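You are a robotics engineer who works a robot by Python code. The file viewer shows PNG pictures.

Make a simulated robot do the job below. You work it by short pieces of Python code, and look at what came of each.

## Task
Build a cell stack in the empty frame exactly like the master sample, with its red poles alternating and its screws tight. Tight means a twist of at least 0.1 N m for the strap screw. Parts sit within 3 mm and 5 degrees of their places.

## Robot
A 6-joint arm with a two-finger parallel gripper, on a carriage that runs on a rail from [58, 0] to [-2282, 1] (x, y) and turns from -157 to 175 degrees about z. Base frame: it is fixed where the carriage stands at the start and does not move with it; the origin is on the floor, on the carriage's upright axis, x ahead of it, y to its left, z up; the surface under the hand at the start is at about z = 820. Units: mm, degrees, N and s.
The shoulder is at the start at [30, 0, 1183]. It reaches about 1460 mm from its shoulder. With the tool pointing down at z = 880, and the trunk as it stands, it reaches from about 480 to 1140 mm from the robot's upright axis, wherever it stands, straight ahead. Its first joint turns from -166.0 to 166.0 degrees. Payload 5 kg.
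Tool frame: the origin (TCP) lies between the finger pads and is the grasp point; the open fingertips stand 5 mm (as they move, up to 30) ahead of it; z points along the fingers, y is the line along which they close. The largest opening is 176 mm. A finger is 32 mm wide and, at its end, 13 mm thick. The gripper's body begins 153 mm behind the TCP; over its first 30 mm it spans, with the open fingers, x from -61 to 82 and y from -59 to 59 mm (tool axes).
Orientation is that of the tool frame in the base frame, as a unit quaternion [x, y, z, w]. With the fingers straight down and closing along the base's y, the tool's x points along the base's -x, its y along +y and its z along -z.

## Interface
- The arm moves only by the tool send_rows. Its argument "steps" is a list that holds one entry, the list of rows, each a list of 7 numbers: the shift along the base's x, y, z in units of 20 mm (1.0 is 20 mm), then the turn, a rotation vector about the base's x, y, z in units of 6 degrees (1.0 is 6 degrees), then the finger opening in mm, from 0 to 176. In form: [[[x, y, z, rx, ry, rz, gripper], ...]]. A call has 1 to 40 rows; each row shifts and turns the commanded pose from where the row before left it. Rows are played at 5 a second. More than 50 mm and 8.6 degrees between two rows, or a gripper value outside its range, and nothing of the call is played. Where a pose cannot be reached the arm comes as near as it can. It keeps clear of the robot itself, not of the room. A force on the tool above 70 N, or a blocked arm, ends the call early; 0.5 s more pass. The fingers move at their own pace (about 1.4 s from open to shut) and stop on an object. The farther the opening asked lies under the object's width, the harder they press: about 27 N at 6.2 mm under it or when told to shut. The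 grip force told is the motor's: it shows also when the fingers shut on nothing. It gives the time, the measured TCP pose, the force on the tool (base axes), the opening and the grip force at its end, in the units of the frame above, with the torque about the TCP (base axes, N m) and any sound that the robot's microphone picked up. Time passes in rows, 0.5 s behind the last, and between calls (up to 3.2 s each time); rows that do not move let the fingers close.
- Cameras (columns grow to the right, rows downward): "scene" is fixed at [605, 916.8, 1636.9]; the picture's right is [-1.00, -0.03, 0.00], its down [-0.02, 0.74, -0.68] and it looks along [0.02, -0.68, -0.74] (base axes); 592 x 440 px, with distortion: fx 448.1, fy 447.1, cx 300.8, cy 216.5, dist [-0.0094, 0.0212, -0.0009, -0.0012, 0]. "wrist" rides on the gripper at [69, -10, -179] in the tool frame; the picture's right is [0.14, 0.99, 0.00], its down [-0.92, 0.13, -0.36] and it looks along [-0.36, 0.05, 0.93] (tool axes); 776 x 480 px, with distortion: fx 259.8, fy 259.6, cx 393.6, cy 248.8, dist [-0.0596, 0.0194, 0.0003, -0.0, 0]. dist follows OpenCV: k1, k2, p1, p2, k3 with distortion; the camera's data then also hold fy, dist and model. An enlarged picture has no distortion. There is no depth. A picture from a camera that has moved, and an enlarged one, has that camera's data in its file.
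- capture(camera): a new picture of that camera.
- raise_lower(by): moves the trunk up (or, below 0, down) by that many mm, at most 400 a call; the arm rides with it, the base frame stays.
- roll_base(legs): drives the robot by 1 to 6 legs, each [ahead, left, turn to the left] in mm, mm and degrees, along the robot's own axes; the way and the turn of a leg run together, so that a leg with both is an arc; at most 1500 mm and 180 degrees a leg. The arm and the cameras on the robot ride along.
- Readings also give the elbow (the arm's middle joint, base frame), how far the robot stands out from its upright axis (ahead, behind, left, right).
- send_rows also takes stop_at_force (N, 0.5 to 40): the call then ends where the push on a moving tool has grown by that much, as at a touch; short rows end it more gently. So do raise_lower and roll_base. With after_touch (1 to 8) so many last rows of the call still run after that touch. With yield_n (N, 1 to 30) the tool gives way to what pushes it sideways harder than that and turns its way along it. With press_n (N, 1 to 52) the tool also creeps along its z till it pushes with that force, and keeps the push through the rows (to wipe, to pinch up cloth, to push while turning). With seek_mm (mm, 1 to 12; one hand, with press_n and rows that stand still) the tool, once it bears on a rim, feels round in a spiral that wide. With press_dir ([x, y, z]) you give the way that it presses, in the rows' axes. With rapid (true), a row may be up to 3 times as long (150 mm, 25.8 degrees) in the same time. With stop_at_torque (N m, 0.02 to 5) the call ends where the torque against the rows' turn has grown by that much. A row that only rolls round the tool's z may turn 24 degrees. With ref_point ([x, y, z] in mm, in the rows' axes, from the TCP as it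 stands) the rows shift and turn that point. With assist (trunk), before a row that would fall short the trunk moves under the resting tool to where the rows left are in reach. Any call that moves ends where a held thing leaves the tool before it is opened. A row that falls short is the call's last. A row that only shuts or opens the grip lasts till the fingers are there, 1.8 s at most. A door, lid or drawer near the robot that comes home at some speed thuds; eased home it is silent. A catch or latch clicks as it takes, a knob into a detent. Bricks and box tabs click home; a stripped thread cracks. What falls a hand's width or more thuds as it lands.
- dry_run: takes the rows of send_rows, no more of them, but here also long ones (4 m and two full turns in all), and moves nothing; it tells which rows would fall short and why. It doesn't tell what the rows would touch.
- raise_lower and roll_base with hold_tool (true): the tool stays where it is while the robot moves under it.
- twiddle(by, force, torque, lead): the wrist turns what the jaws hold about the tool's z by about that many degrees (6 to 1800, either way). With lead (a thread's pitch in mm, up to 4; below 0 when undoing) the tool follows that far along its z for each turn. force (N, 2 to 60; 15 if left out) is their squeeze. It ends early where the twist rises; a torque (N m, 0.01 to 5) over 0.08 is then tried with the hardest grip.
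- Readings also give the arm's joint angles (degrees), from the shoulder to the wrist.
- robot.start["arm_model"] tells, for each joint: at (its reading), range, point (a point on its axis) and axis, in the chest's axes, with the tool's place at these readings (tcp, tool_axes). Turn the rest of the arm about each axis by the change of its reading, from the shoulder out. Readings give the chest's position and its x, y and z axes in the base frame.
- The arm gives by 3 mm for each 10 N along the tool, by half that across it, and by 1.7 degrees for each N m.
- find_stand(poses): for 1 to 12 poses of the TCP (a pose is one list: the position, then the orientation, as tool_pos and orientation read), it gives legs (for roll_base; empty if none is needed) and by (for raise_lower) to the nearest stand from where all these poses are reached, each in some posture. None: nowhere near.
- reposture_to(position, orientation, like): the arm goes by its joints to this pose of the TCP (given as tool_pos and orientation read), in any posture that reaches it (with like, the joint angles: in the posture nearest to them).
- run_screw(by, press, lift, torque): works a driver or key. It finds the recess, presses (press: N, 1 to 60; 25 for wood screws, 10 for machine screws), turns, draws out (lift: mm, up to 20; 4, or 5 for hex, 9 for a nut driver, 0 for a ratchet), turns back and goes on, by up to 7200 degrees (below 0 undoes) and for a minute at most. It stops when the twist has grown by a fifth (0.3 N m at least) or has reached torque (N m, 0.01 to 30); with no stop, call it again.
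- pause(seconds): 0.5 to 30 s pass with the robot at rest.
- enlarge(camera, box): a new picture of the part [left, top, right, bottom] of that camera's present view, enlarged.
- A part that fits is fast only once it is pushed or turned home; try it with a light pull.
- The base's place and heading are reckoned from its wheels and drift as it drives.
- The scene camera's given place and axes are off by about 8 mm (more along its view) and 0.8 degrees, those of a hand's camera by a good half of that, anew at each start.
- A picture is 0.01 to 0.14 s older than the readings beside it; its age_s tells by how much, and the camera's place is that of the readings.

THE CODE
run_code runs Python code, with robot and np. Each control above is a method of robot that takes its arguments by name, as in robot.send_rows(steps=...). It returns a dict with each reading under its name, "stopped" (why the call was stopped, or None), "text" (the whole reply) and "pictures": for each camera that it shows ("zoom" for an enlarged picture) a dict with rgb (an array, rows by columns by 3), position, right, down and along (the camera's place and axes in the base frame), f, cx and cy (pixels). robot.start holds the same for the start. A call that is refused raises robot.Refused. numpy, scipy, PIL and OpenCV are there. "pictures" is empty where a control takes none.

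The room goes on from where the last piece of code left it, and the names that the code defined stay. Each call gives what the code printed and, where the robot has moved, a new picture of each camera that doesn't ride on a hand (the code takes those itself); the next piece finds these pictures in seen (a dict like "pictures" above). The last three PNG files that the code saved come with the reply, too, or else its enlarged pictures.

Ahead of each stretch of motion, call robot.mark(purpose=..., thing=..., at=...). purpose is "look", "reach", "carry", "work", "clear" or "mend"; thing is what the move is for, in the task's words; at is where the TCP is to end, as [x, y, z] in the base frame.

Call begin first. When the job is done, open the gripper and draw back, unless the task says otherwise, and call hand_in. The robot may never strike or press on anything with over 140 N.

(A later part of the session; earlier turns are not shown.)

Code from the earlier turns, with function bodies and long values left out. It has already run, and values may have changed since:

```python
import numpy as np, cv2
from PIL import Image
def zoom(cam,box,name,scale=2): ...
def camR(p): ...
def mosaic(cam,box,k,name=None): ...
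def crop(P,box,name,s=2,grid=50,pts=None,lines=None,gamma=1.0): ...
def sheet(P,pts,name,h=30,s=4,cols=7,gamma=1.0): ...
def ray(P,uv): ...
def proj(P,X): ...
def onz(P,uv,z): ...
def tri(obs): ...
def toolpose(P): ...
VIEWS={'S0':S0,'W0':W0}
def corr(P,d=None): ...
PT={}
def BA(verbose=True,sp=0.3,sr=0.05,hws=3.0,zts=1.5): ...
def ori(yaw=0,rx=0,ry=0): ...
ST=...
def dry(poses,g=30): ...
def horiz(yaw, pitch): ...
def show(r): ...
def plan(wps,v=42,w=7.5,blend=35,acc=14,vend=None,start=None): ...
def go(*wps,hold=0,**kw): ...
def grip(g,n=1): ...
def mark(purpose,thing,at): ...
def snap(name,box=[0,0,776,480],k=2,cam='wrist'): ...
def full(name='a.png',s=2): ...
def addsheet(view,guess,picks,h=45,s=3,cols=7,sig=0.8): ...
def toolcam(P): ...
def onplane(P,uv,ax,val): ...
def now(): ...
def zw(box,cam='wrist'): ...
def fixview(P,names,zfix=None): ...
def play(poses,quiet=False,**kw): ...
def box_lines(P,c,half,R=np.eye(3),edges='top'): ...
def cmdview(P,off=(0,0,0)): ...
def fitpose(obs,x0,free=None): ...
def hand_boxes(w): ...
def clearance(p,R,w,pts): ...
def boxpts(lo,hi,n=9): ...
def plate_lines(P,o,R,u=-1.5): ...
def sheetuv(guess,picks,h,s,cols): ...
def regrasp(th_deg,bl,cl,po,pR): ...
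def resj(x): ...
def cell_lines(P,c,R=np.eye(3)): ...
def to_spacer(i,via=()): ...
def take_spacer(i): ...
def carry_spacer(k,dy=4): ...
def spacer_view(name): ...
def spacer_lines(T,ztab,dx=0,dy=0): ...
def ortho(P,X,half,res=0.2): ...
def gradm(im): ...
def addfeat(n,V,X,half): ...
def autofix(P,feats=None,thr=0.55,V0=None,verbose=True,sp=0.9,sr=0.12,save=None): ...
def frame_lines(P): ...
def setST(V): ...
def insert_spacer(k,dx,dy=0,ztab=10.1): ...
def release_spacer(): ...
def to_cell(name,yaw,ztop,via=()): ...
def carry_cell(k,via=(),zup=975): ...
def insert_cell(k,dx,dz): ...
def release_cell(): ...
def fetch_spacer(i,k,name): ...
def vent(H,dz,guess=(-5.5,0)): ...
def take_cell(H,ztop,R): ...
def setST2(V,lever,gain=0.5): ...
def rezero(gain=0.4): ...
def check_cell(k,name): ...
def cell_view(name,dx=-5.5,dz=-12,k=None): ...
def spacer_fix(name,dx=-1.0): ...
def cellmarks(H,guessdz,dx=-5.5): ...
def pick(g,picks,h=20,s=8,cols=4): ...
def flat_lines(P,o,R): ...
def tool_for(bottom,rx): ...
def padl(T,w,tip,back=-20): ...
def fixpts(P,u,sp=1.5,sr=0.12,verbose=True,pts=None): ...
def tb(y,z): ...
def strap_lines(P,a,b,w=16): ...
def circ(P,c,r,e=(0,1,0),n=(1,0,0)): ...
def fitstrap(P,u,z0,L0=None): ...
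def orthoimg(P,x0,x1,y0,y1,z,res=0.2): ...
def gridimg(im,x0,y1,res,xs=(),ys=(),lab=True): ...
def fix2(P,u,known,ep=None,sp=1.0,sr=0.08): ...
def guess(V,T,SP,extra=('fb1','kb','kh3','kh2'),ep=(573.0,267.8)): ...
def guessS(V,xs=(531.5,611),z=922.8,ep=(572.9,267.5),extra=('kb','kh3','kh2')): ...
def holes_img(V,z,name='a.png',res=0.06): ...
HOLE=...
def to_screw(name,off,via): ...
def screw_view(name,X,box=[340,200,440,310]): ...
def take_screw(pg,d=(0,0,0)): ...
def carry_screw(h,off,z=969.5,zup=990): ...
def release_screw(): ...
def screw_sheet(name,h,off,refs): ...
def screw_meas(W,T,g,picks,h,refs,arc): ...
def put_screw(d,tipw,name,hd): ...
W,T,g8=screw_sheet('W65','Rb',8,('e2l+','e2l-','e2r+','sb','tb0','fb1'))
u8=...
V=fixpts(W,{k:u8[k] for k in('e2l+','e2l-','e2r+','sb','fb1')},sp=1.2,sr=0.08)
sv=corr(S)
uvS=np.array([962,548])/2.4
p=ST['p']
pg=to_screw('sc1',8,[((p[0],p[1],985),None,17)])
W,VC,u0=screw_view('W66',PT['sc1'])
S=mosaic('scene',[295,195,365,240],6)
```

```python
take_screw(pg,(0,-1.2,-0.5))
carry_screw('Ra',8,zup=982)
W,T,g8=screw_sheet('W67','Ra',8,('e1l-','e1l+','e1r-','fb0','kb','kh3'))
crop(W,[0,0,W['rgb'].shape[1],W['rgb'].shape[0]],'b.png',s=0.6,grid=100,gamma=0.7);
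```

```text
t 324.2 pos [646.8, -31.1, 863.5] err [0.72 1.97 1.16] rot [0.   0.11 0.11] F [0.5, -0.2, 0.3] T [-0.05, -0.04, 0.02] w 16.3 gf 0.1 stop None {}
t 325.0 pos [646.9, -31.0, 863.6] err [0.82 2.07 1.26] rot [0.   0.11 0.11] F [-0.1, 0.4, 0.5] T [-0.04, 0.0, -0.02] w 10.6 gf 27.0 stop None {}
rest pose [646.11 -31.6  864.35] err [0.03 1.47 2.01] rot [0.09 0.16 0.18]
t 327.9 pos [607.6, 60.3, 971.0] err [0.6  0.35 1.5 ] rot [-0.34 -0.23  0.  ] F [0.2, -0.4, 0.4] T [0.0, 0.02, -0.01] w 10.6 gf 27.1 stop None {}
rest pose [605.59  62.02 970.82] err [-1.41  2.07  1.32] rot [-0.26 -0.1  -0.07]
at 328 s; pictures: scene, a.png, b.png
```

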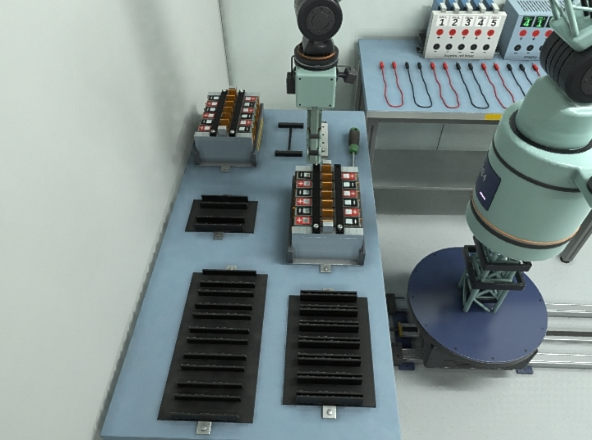

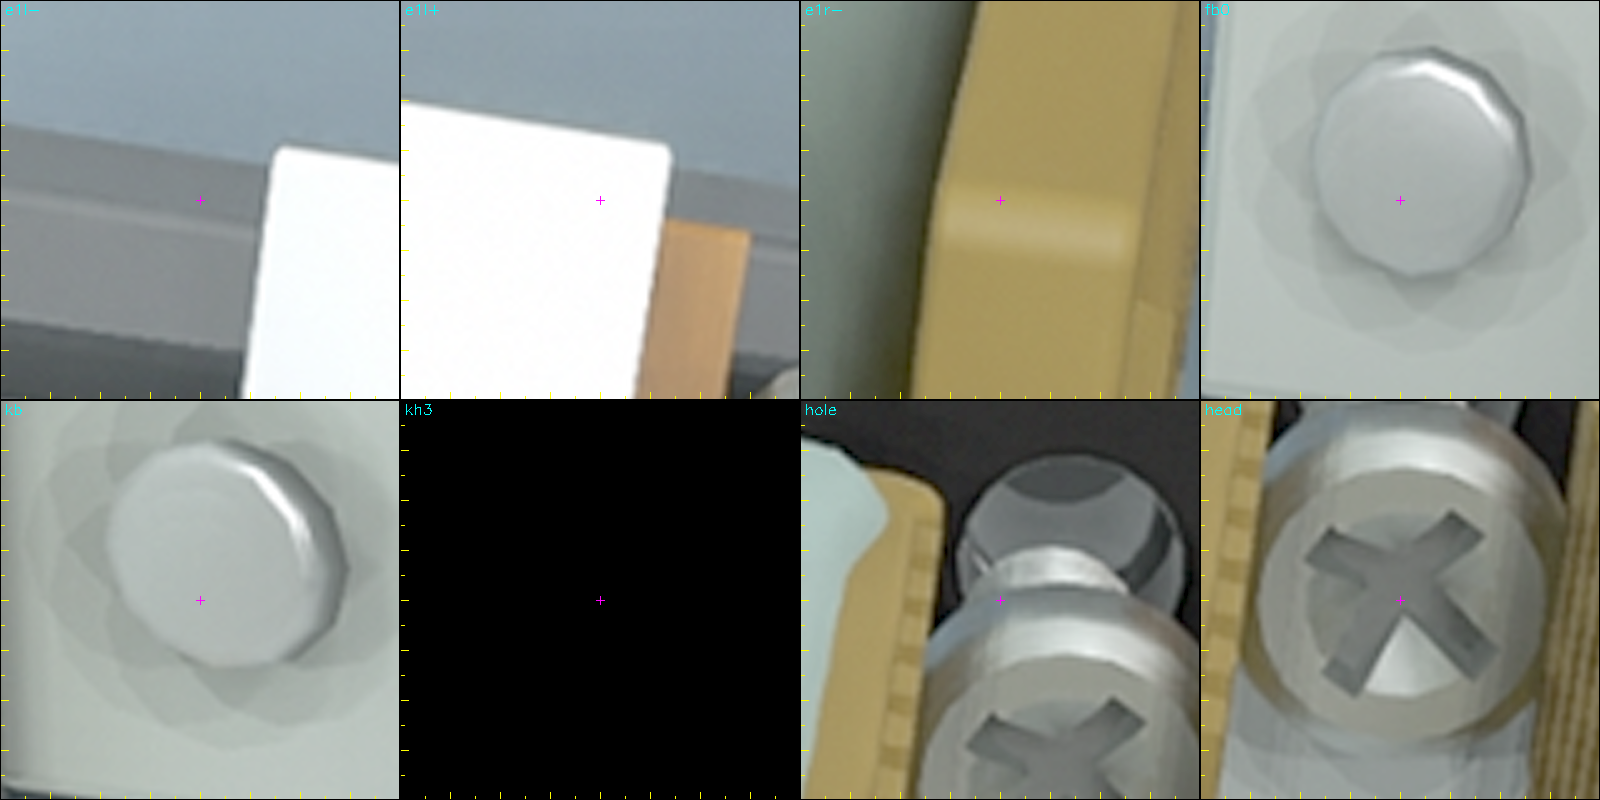

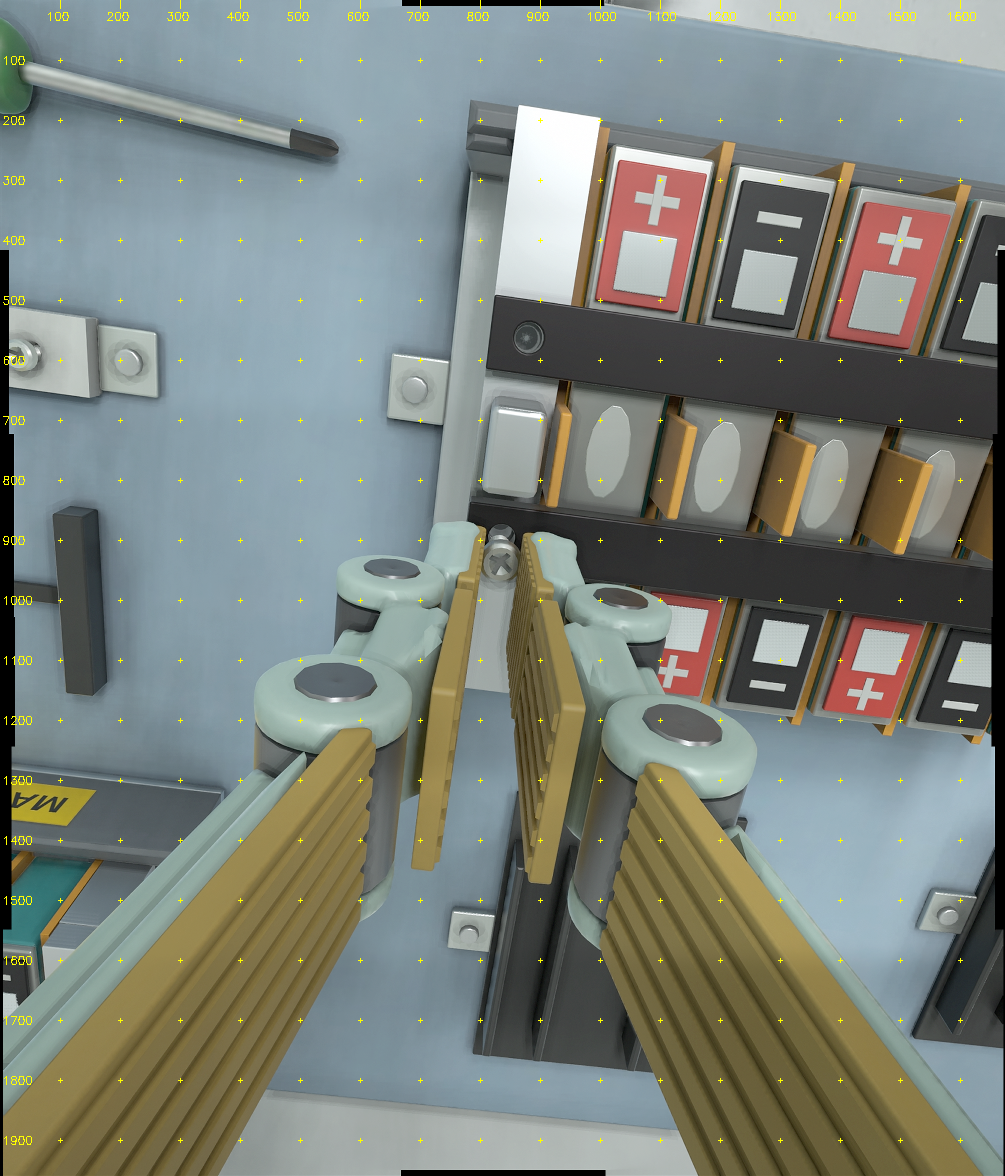

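```python
V,hd,tipw=screw_meas(W,T,g8,{'e1l-':(276,143),'e1l+':(674,146),'fb0':(1415,166),'kb':(210,553),'hole':(1072,566),'head':(1402,603)},'Ra',('e1l-','e1l+','fb0','kb'),[(1056,546),(997,566),(1115,571)])
```

```text
res [-1.1 -0.4 -0.   0.1  2.3  0.3  0.1  0.2]
true [607.01  60.6  970.  ] err [0.01 0.65 0.5 ] rot [-0.08 -0.13  0.22]
strap hole [598.73  60.84 921.5 ] target [599.    59.95]
head in tool [ 7.91  0.07 25.3 ]
tip in tool [ 7.59 -0.19 43.9 ] [ 0.01 -0.   -0.  ]
tip [599.53  60.33 926.09] need [-0.53 -0.38]
at 328 s; pictures: a.png
```

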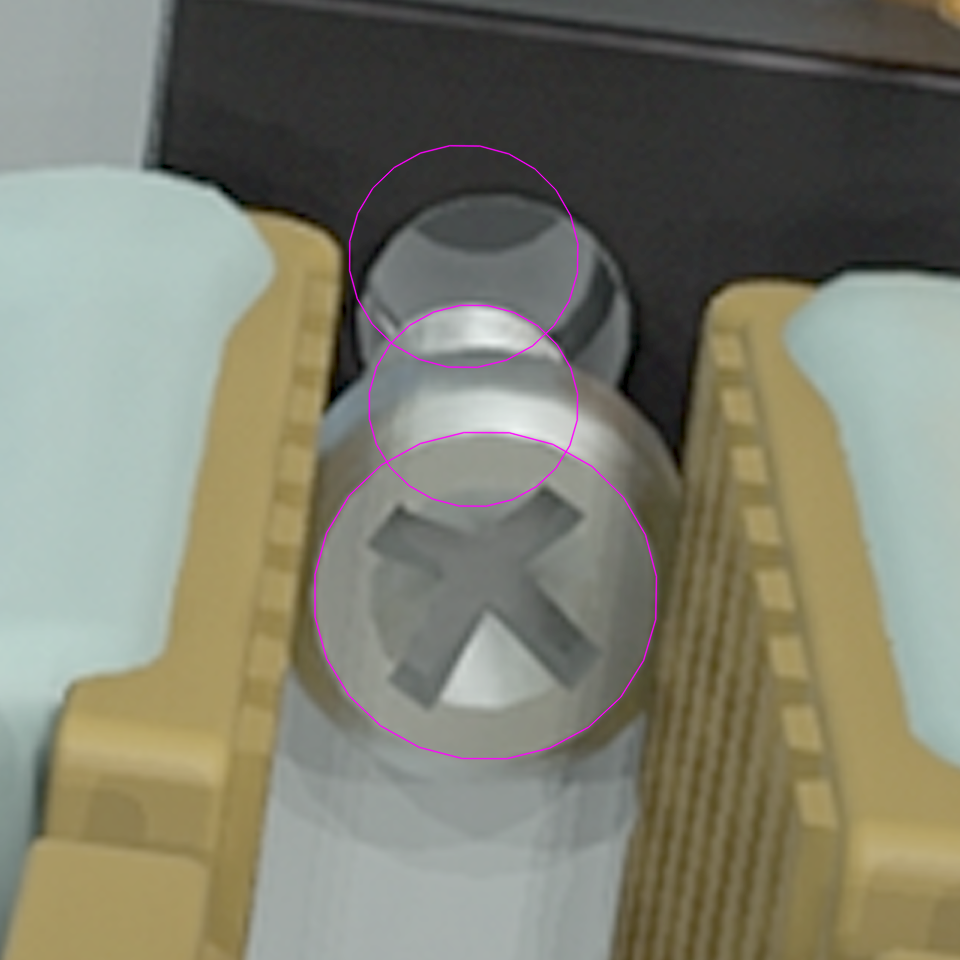

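```python
r=put_screw((-0.4,0.0),tipw,'W68',hd)
```

```text
STOPPED: stopped in row 7: the force on the tool changed by as much as was asked; the commanded pose now lies on the row's line, as far along as the tool got
t 329.7 pos [605.8, 60.6, 956.3] err [-0.8   0.65  0.  ] rot [-0.34 -0.11  0.  ] F [-0.9, 0.7, -0.6] T [0.0, 0.01, 0.07] w 10.6 gf 26.8 stop stopped in row 7: the force on the tool changed by as much as was asked; the commanded pose now lies on the row's line, as far along as the tool got {}
rest pose [608.31  61.15 956.65] err [1.71 1.2  0.35] rot [-0.31 -0.05  0.09]
tip z 912.8873213074571
at 330 s; pictures: scene, a.png
```

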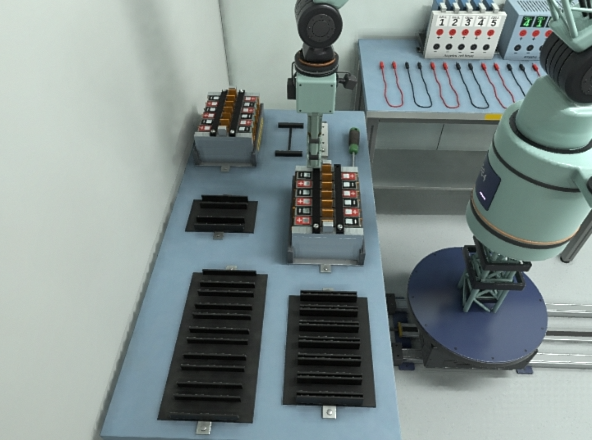

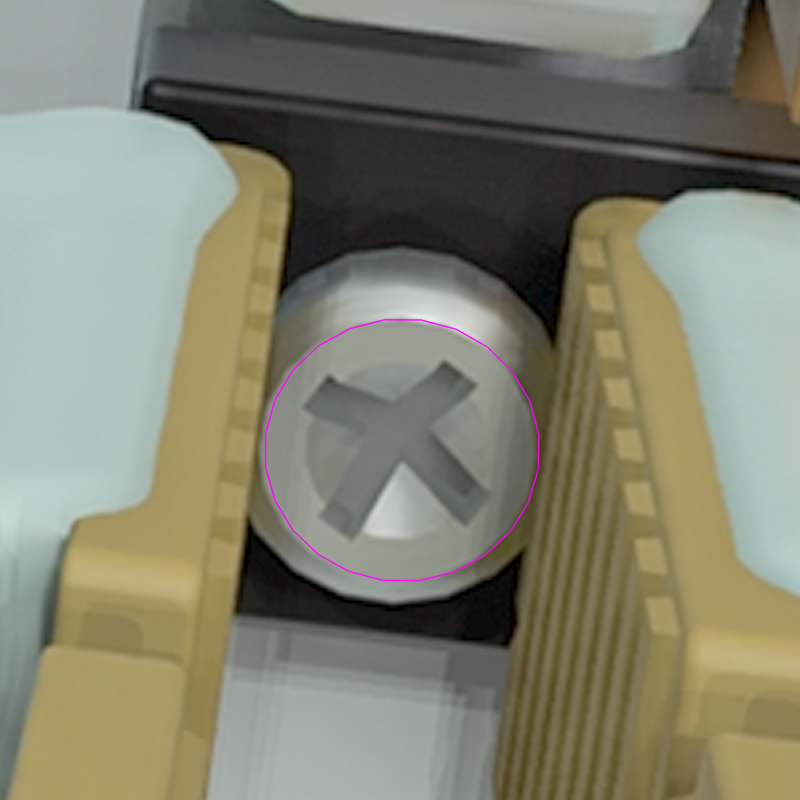

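```python
release_screw()
ST['p']=ST['p']+[0,0.7,0.3]; p=ST['p']
PT['sc3b']=np.array([578.4,-115.5,839.0])
pg=to_screw('sc3b',-8,[((p[0],p[1],985),None,17)])
W,VC,u0=screw_view('W69',PT['sc3b']); print(u0)
S=mosaic('scene',[295,152,365,197],6); crop(S,[0,0,S['rgb'].shape[1],S['rgb'].shape[0]],'b.png',s=2.4,grid=0,gamma=0.8);
```

```text
t 330.5 pos [605.7, 60.7, 956.3] err [-0.9   0.75  0.  ] rot [-0.34 -0.23  0.  ] F [-1.2, 0.5, 0.1] T [0.01, -0.02, 0.0] w 16.9 gf 0.2 stop None {}
t 333.1 pos [570.6, -114.9, 877.7] err [ 0.2  0.6 -2.3] rot [-0.23 -0.11  0.  ] F [-0.7, -0.9, -0.4] T [0.0, 0.0, 0.0] w 16.9 gf 0.0 stop None {}
rest pose [ 570.69 -113.07  878.39] err [ 0.29  2.43 -1.61] rot [-0.25 -0.08  0.08]
[475.91 350.26]
at 333 s; pictures: scene, a.png, b.png
```

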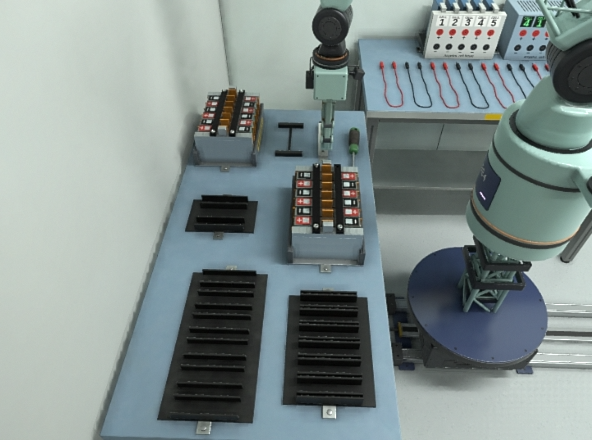

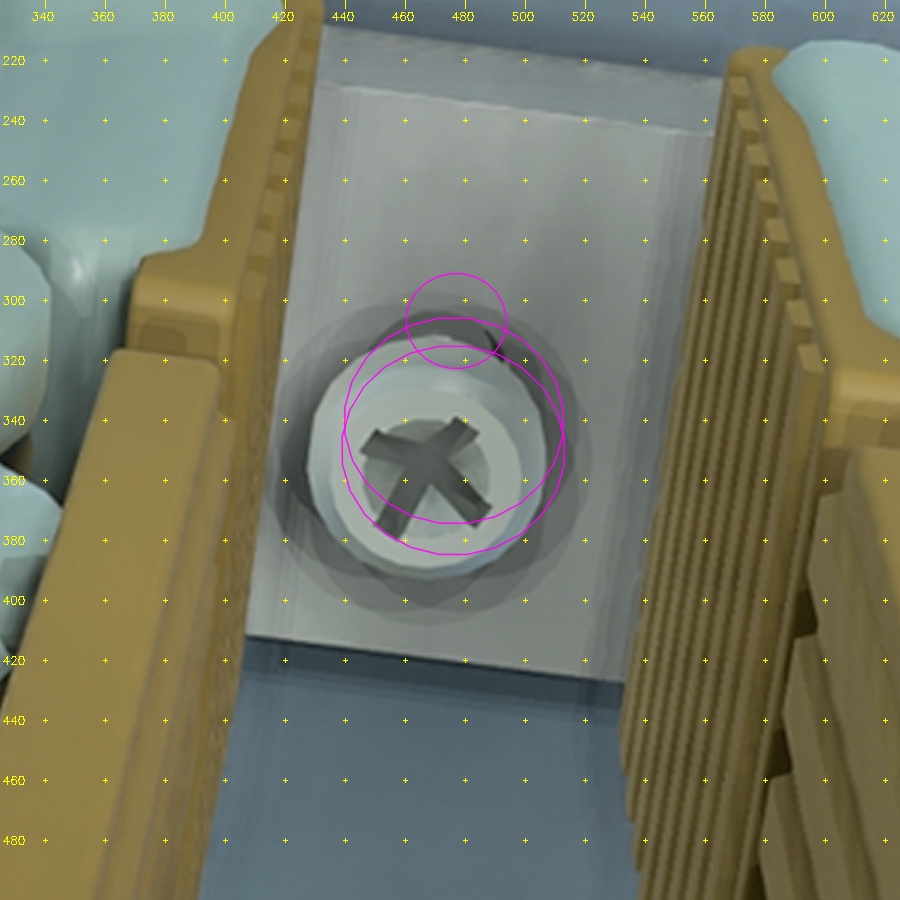

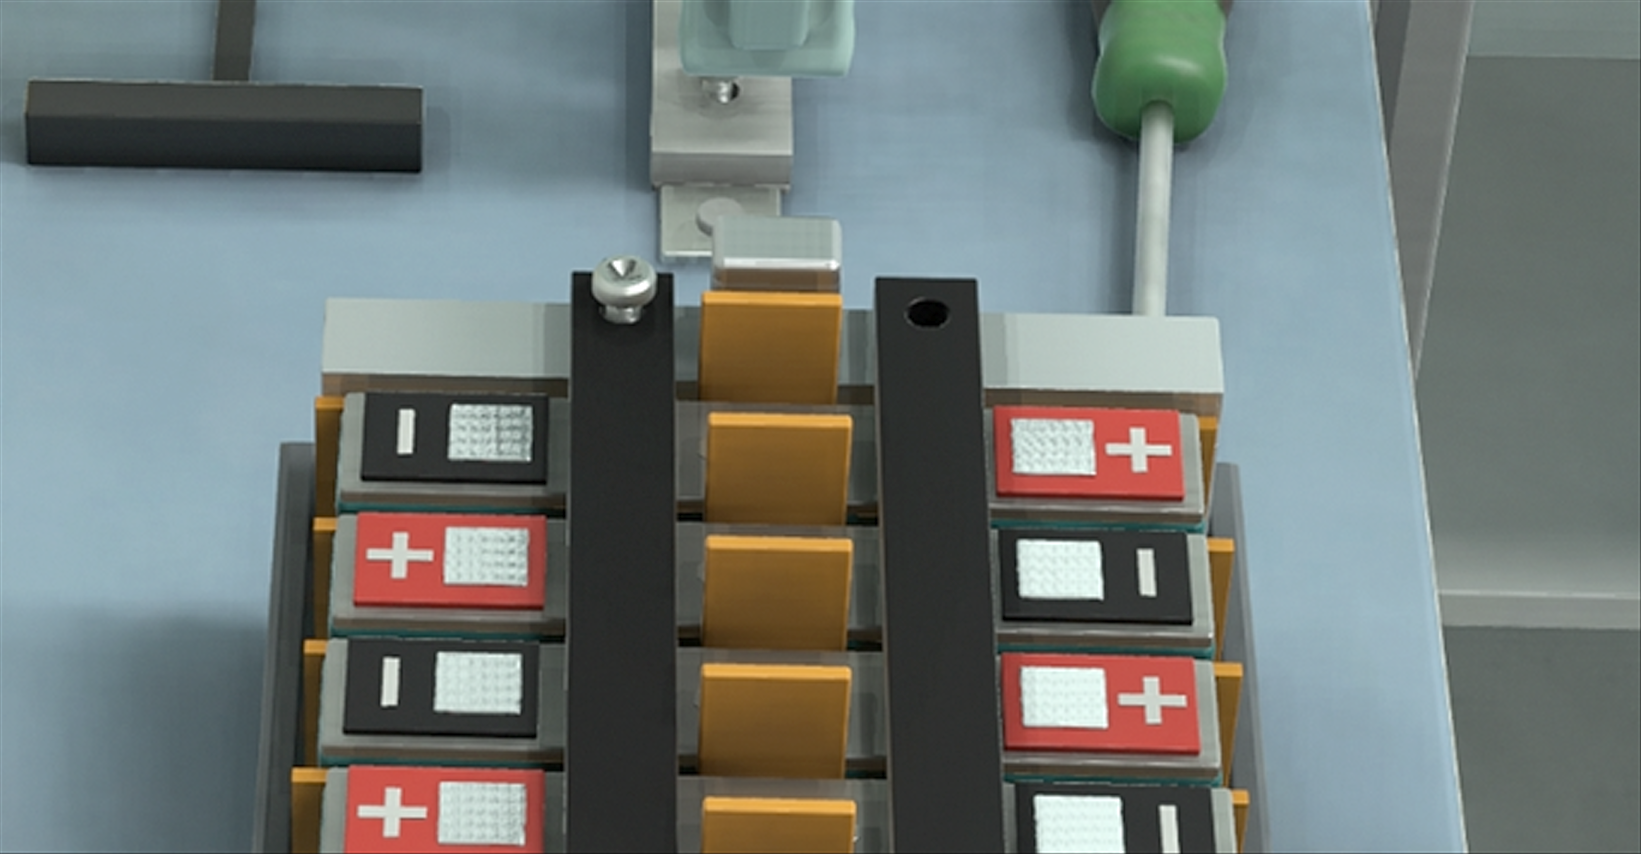

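```python
take_screw(pg,(0.8,-1.1,0.4))
carry_screw('La',-8,zup=982)
W,T,g8=screw_sheet('W70','La',-8,('e1l-','e1l+','e1r+','fb0','kb','e1r-'))
crop(W,[0,0,W['rgb'].shape[1],W['rgb'].shape[0]],'b.png',s=0.6,grid=100,gamma=0.7);
```

```text
t 334.2 pos [571.9, -115.1, 864.5] err [0.7 1.5 0.1] rot [-0.34 -0.11  0.  ] F [0.6, -0.2, 0.3] T [0.0, -0.01, -0.02] w 16.2 gf 0.0 stop None {}
t 335.2 pos [571.9, -115.1, 864.5] err [0.7 1.5 0.1] rot [-0.34 -0.11  0.  ] F [0.9, -0.2, 0.6] T [-0.02, -0.02, 0.02] w 10.5 gf 26.1 stop None {}
rest pose [ 572.29 -114.85  864.89] err [1.09 1.75 0.49] rot [-0.27 -0.08  0.15]
t 338.5 pos [539.2, 59.7, 968.1] err [ 0.2  -0.25 -1.4 ] rot [-0.23 -0.11  0.  ] F [0.4, 0.5, -0.4] T [0.0, -0.05, 0.0] w 10.5 gf 26.4 stop None {}
rest pose [538.76  60.46 969.66] err [-0.24  0.51  0.16] rot [-0.2  -0.13 -0.01]
at 339 s; pictures: scene, a.png, b.png
```

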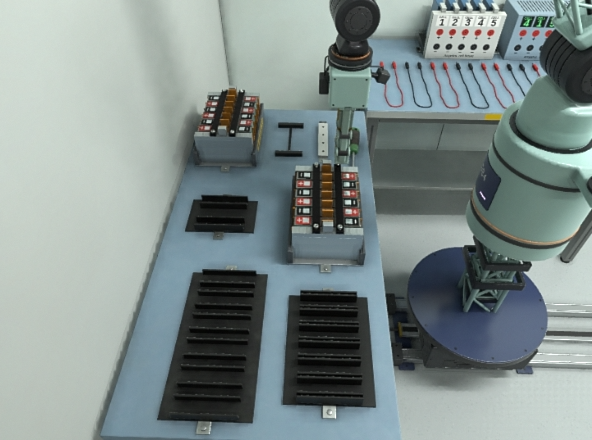

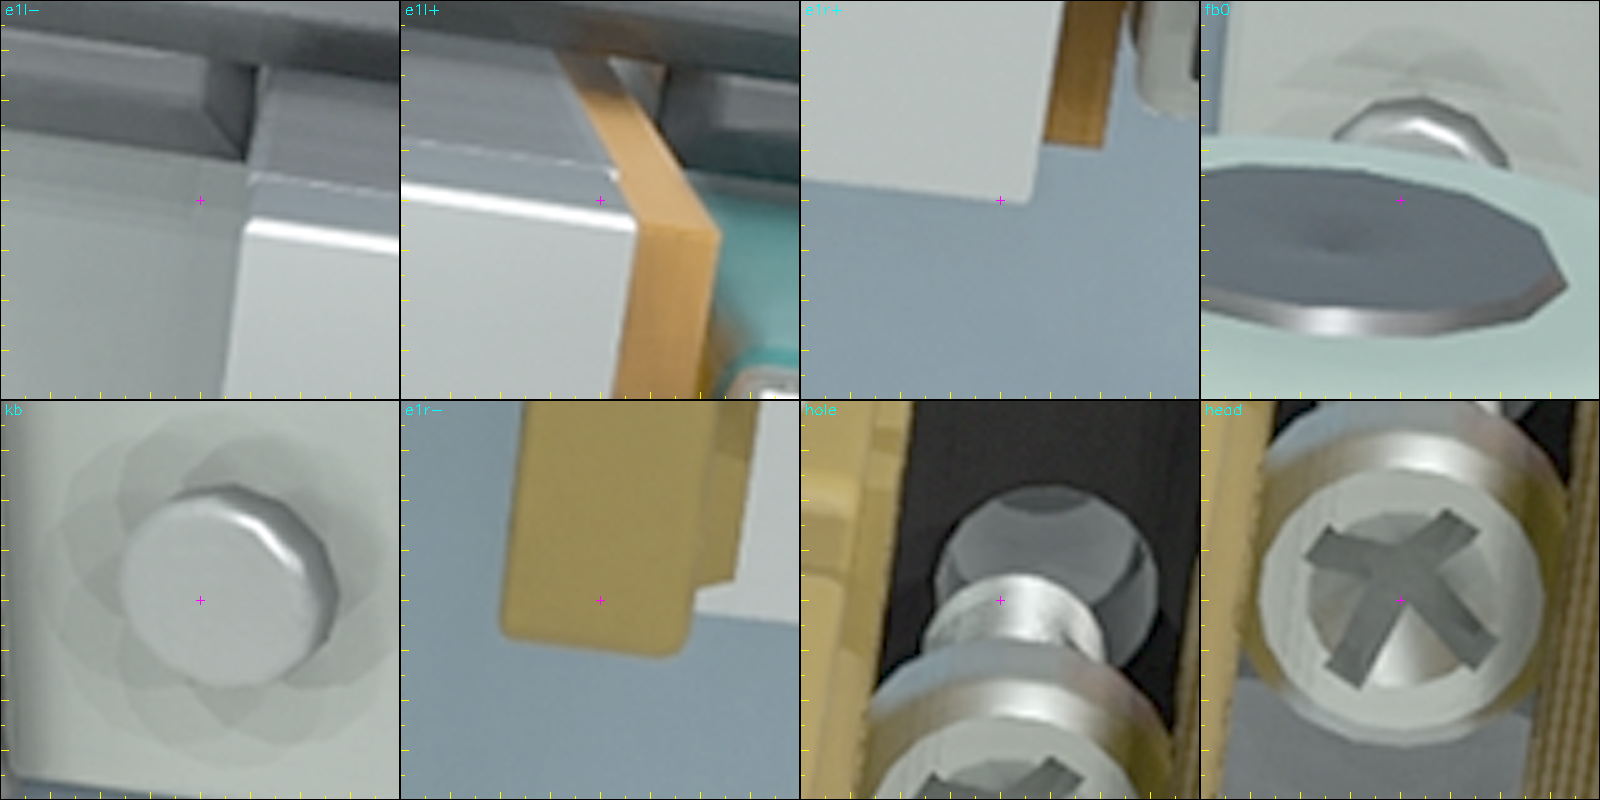

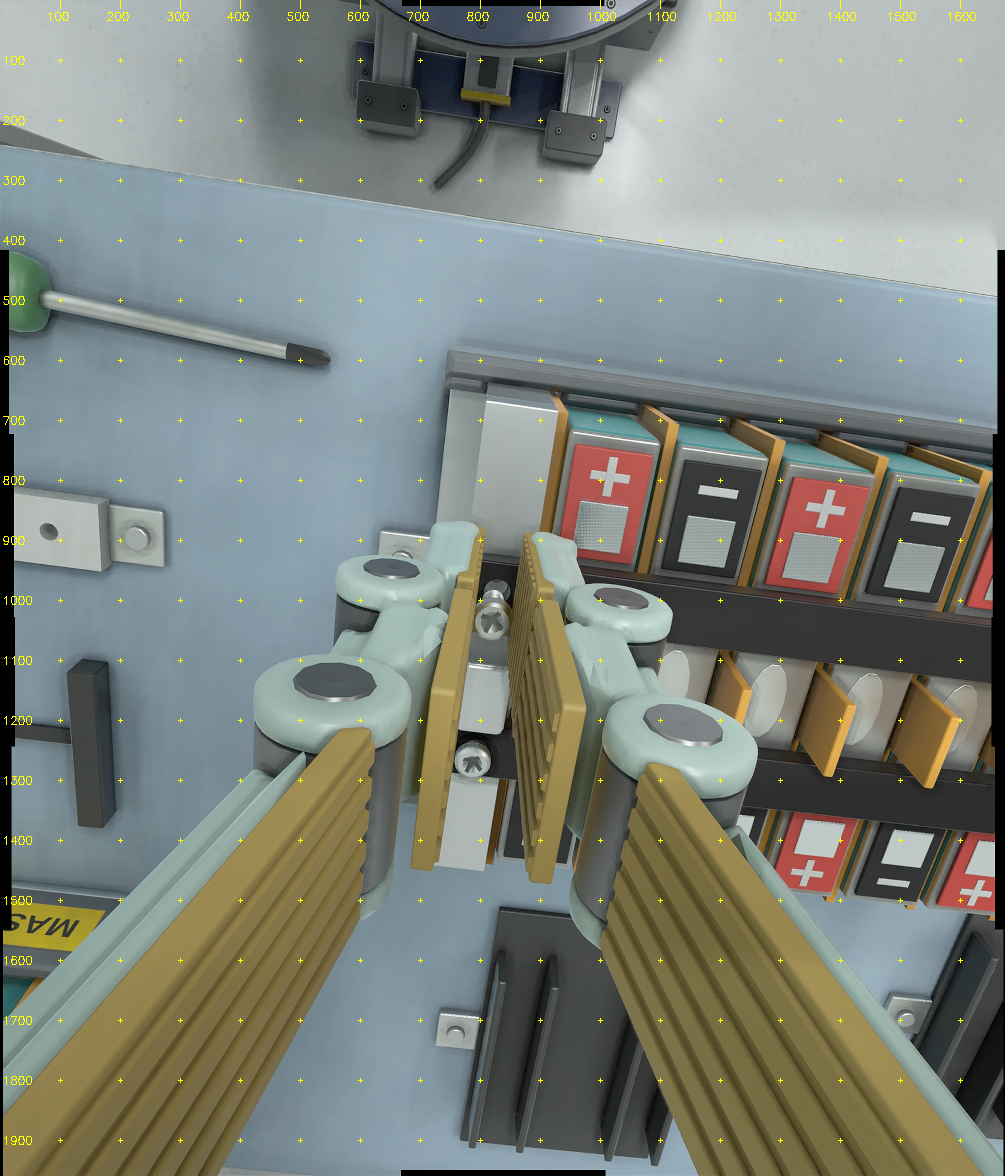

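```python
V,hd,tipw=screw_meas(W,T,g8,{'e1l-':(244,222),'e1l+':(639,220),'e1r+':(1031,206),'kb':(218,592),'hole':(1046,587),'head':(1400,602)},'La',('e1l-','e1l+','e1r+','kb'),[(1015,573),(950,596),(1080,598)])
```

```text
res [-0.4 -0.8  0.5 -0.2 -1.   0.1  0.9  2. ]
true [538.25  59.04 969.64] err [-0.75 -0.91  0.14] rot [-0.12 -0.27  0.09]
strap hole [545.92  60.11 921.5 ] target [547.    59.95]
head in tool [-8.07  0.01 25.3 ]
tip in tool [-8.13  0.19 43.9 ] [-0.07  0.05  0.05]
tip [546.59  59.15 925.78] need [0.41 0.8 ]
at 339 s; pictures: a.png
```

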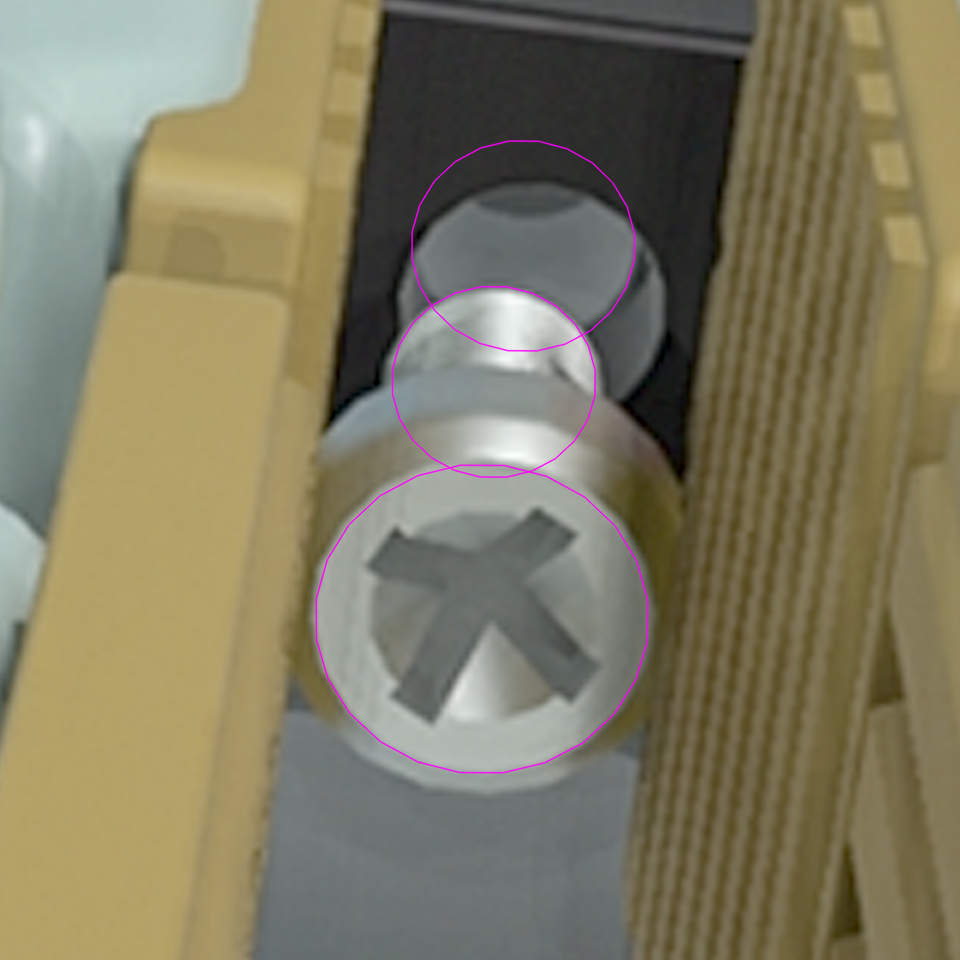

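```python
r=put_screw((0.15,0.85),tipw,'W71',hd)
```

```text
STOPPED: stopped in row 7: the force on the tool changed by as much as was asked; the commanded pose now lies on the row's line, as far along as the tool got
t 340.4 pos [539.0, 61.8, 952.9] err [-0.15  1.    0.  ] rot [-0.34 -0.11  0.  ] F [-0.6, -0.7, 0.1] T [-0.02, -0.02, -0.03] w 10.5 gf 26.4 stop stopped in row 7: the force on the tool changed by as much as was asked; the commanded pose now lies on the row's line, as far along as the tool got {}
rest pose [539.06  61.88 954.74] err [-0.09  1.08  1.84] rot [-0.24 -0.03  0.03]
tip z 909.1773711500832
at 340 s; pictures: scene, a.png
```

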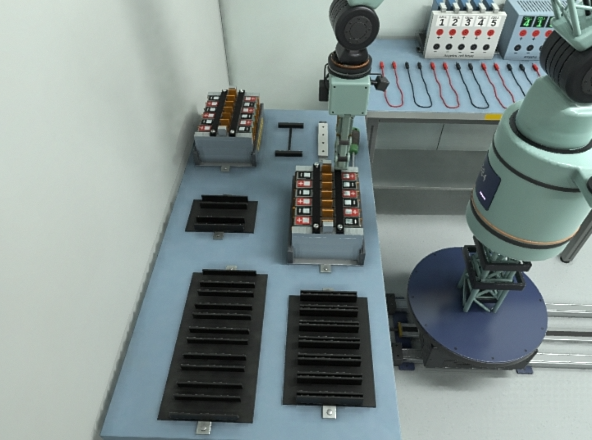

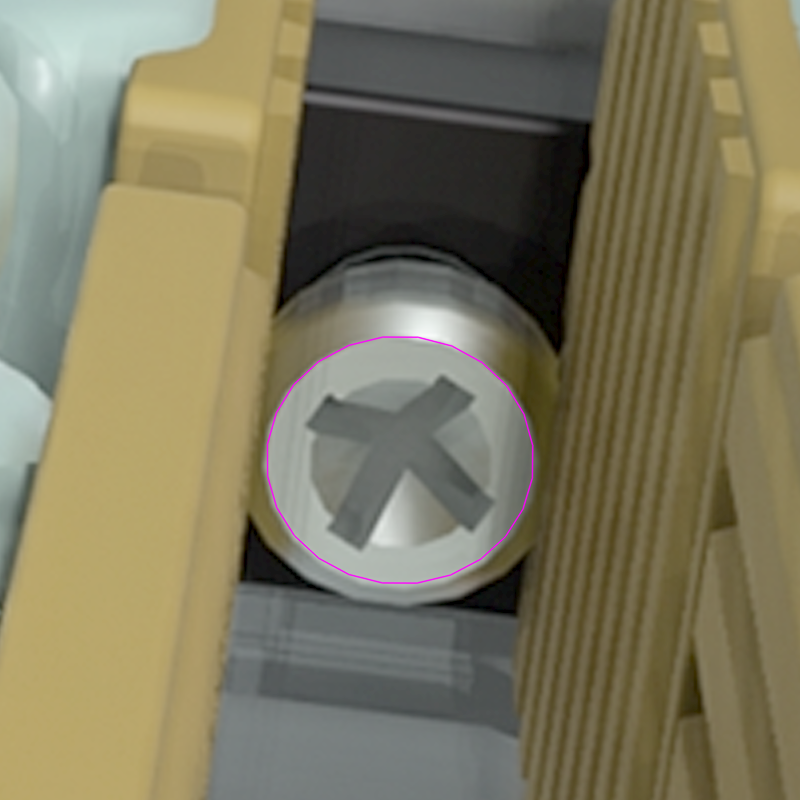

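```python
Wd=snap('W72',[0,60,340,330],4); Vd=corr(Wd)
Vd['position']=Vd['position']+(V['position']-corr(W)['position'])+[0.1,0.9,-0.2]*np.array([0,0,0])
crop(Wd,[0,0,Wd['rgb'].shape[1],Wd['rgb'].shape[0]],'a.png',s=0.9,grid=100,gamma=0.8)
Sd=mosaic('scene',[290,60,420,175],6); VIEWS['S4']=Sd; crop(Sd,[0,0,Sd['rgb'].shape[1],Sd['rgb'].shape[0]],'b.png',s=1.5,grid=100,gamma=0.8)
print(robot.start['arm_model'])
```

```text
{'at': [-17.88, 33.58, 0.0, 88.41, -0.01, 58.01, 17.89], 'range': [[-164.0, 164.0], [-84.0, 118.0], [0.0, 0.0], [2.0, 147.0], [-164.0, 164.0], [-115.0, 115.0], [-172.0, 172.0]], 'point': [[30.0, 0.0, -178.0], [30.0, 0.0, 0.0], [132.6, 33.1, 162.4], [407.6, 121.8, 516.3], [551.8, 168.4, 474.8], [810.0, 251.7, 305.3], [810.0, 251.7, 235.3]], 'axis': [[0.0, 0.0, -1.0], [-0.3071, 0.9517, 0.0], [0.0, 0.0, 0.0], [-0.3071, 0.9517, 0.0], [0.8072, 0.2604, -0.5298], [-0.3071, 0.9517, -0.0001], [0.0, -0.0001, -1.0]], 'slides': [False, False, False, False, False, False, False], 'tcp': [810.0, 251.6, -27.7], 'tool_axes': [[-1.0, 0.0, 0.0], [0.0, 1.0, -0.0001], [0.0, -0.0001, -1.0]]}
at 340 s; pictures: a.png, b.png
```

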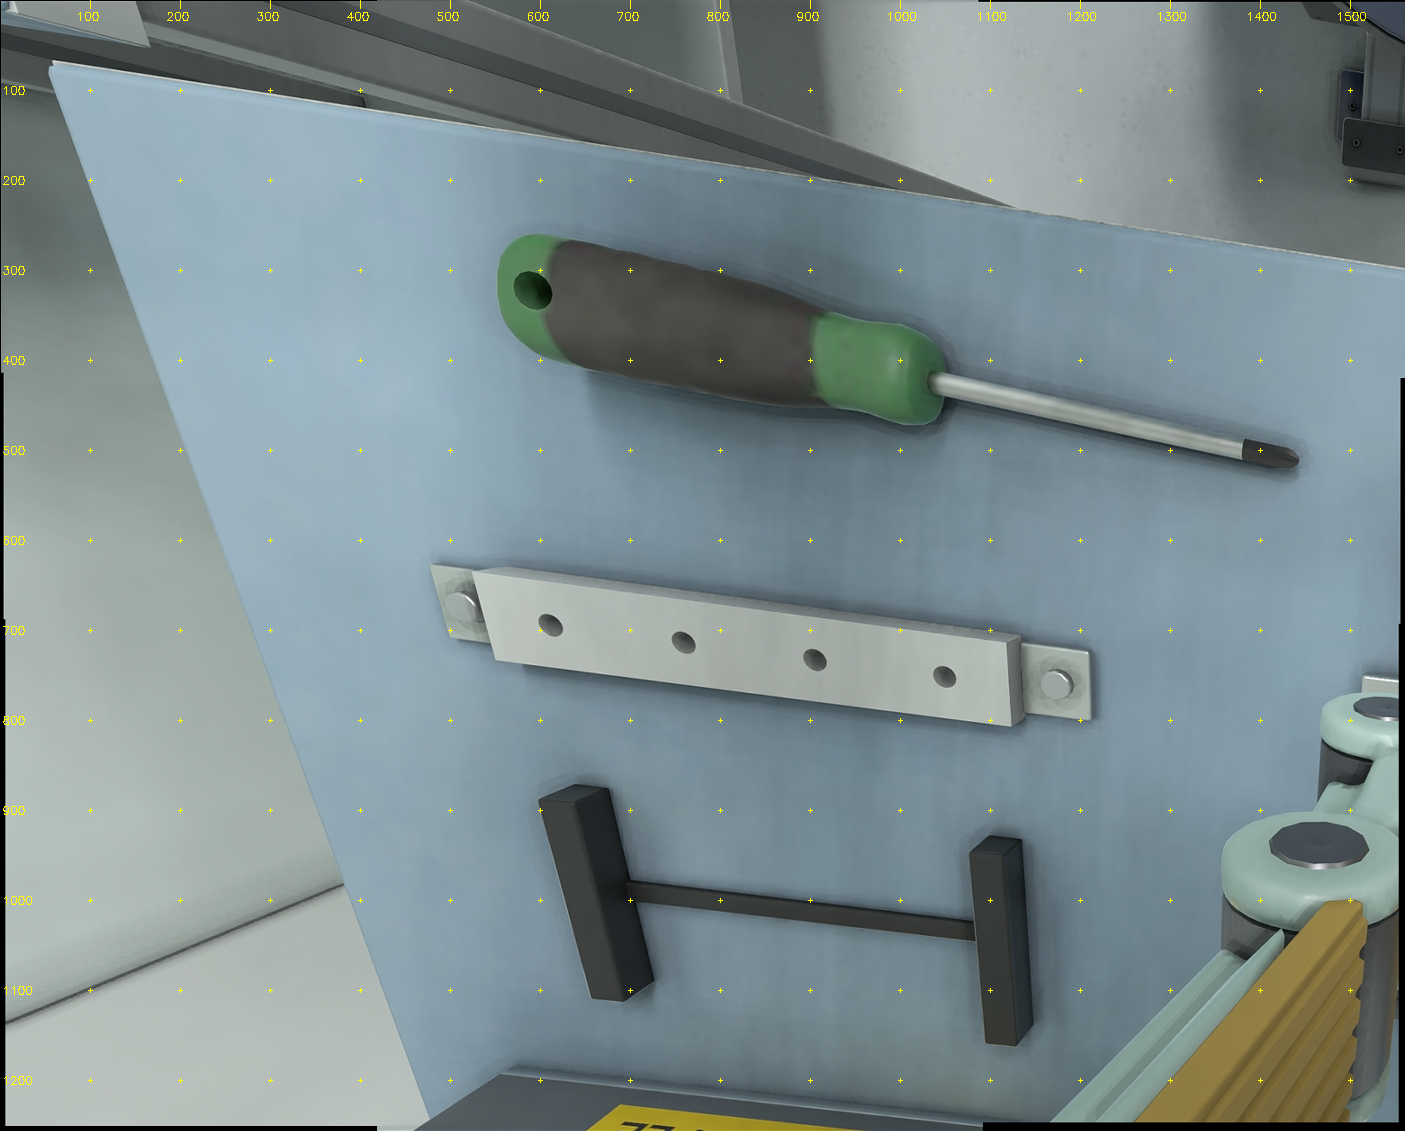

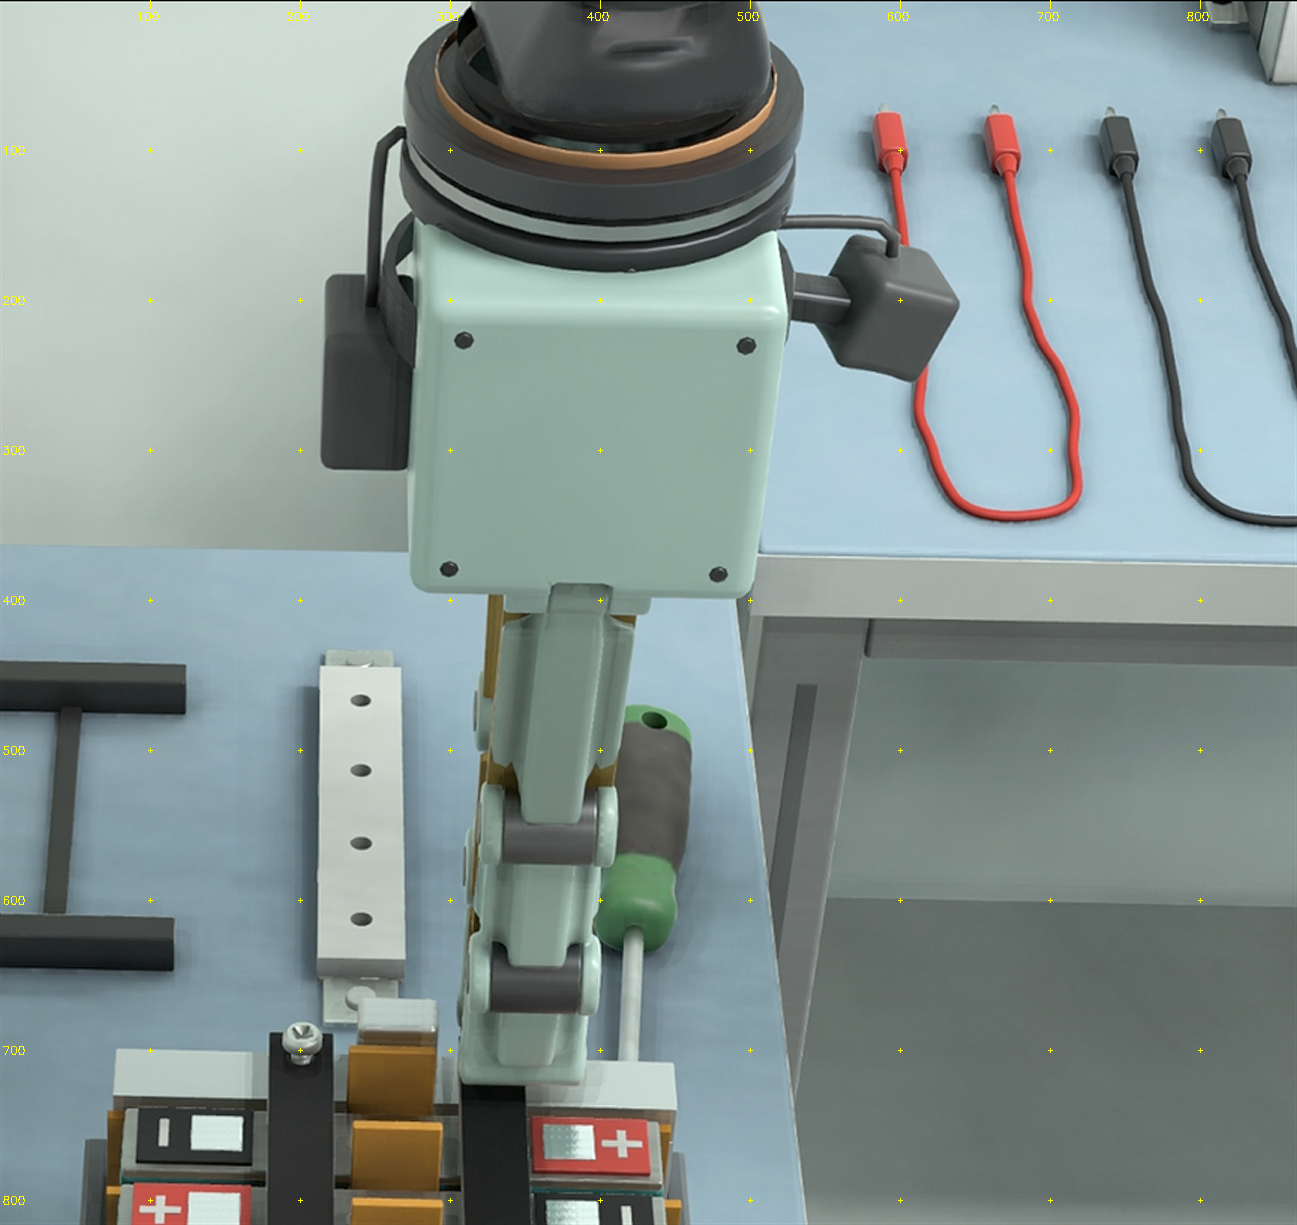

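```python
ud={'kh1':np.array([550.5,625])/0.9,'kh2':np.array([683.5,642.5])/0.9,'kh3':np.array([815,660])/0.9,'kh4':np.array([944.5,677])/0.9,'kb':np.array([1055.5,684])/0.9}
Vd=fixpts(Wd,ud,sp=1,sr=0.08)
print('table corner',onz(Vd,np.array([50,64])/0.9,819.3),'edge',onz(Vd,np.array([430,1118])/0.9,819.3),onz(Vd,np.array([1400,267])/0.9,819.3))
print('bench corner',onz(Vd,np.array([150,45])/0.9,819.3), onz(Vd,np.array([25,5])/0.9,819.3))
S0=corr(VIEWS['S0']); print(S0['rgb'].shape)
V55=fix2(VIEWS['W55'],{k:v for k,v in {'kb':np.array([597,1156])/0.75,'kh3':np.array([581,1269])/0.75,'kh2':np.array([573.5,1320])/0.75}.items()},['kb','kh3','kh2'])
V3=corr(VIEWS['W3'])
ims=[gridimg(orthoimg(P,440,540,-225,0,835,0.2),440,0,0.2,xs=(460,480,500,520),ys=(-200,-150,-100,-50)) for P in(Vd,V55,V3)]
Image.fromarray(np.hstack(ims)).save('a.png')
```

```text
res [ 0.   0.   0.1 -0.  -0.  -0.6  0.1 -0.6 -0.2  2.2]
true [538.93  61.24 954.85] err [-0.22  0.44  1.95] rot [-0.23 -0.04 -0.02]
table corner [ 443.89 -342.81  819.3 ] edge [ 799.08 -343.98  819.3 ] [443.01  15.34 819.3 ]
bench corner [ 435.9  -314.82  819.3 ] [ 431.2  -343.73  819.3 ]
(2282, 1989, 3)
res [-0.   2.  -0.  -1.  -0.  -0.3] ep [573. 268.   0.]
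true [572.08 164.25 954.87] err [ 32.93 103.45   1.97] rot [ -0.19   0.08 -90.01]
at 340 s; pictures: a.png
```

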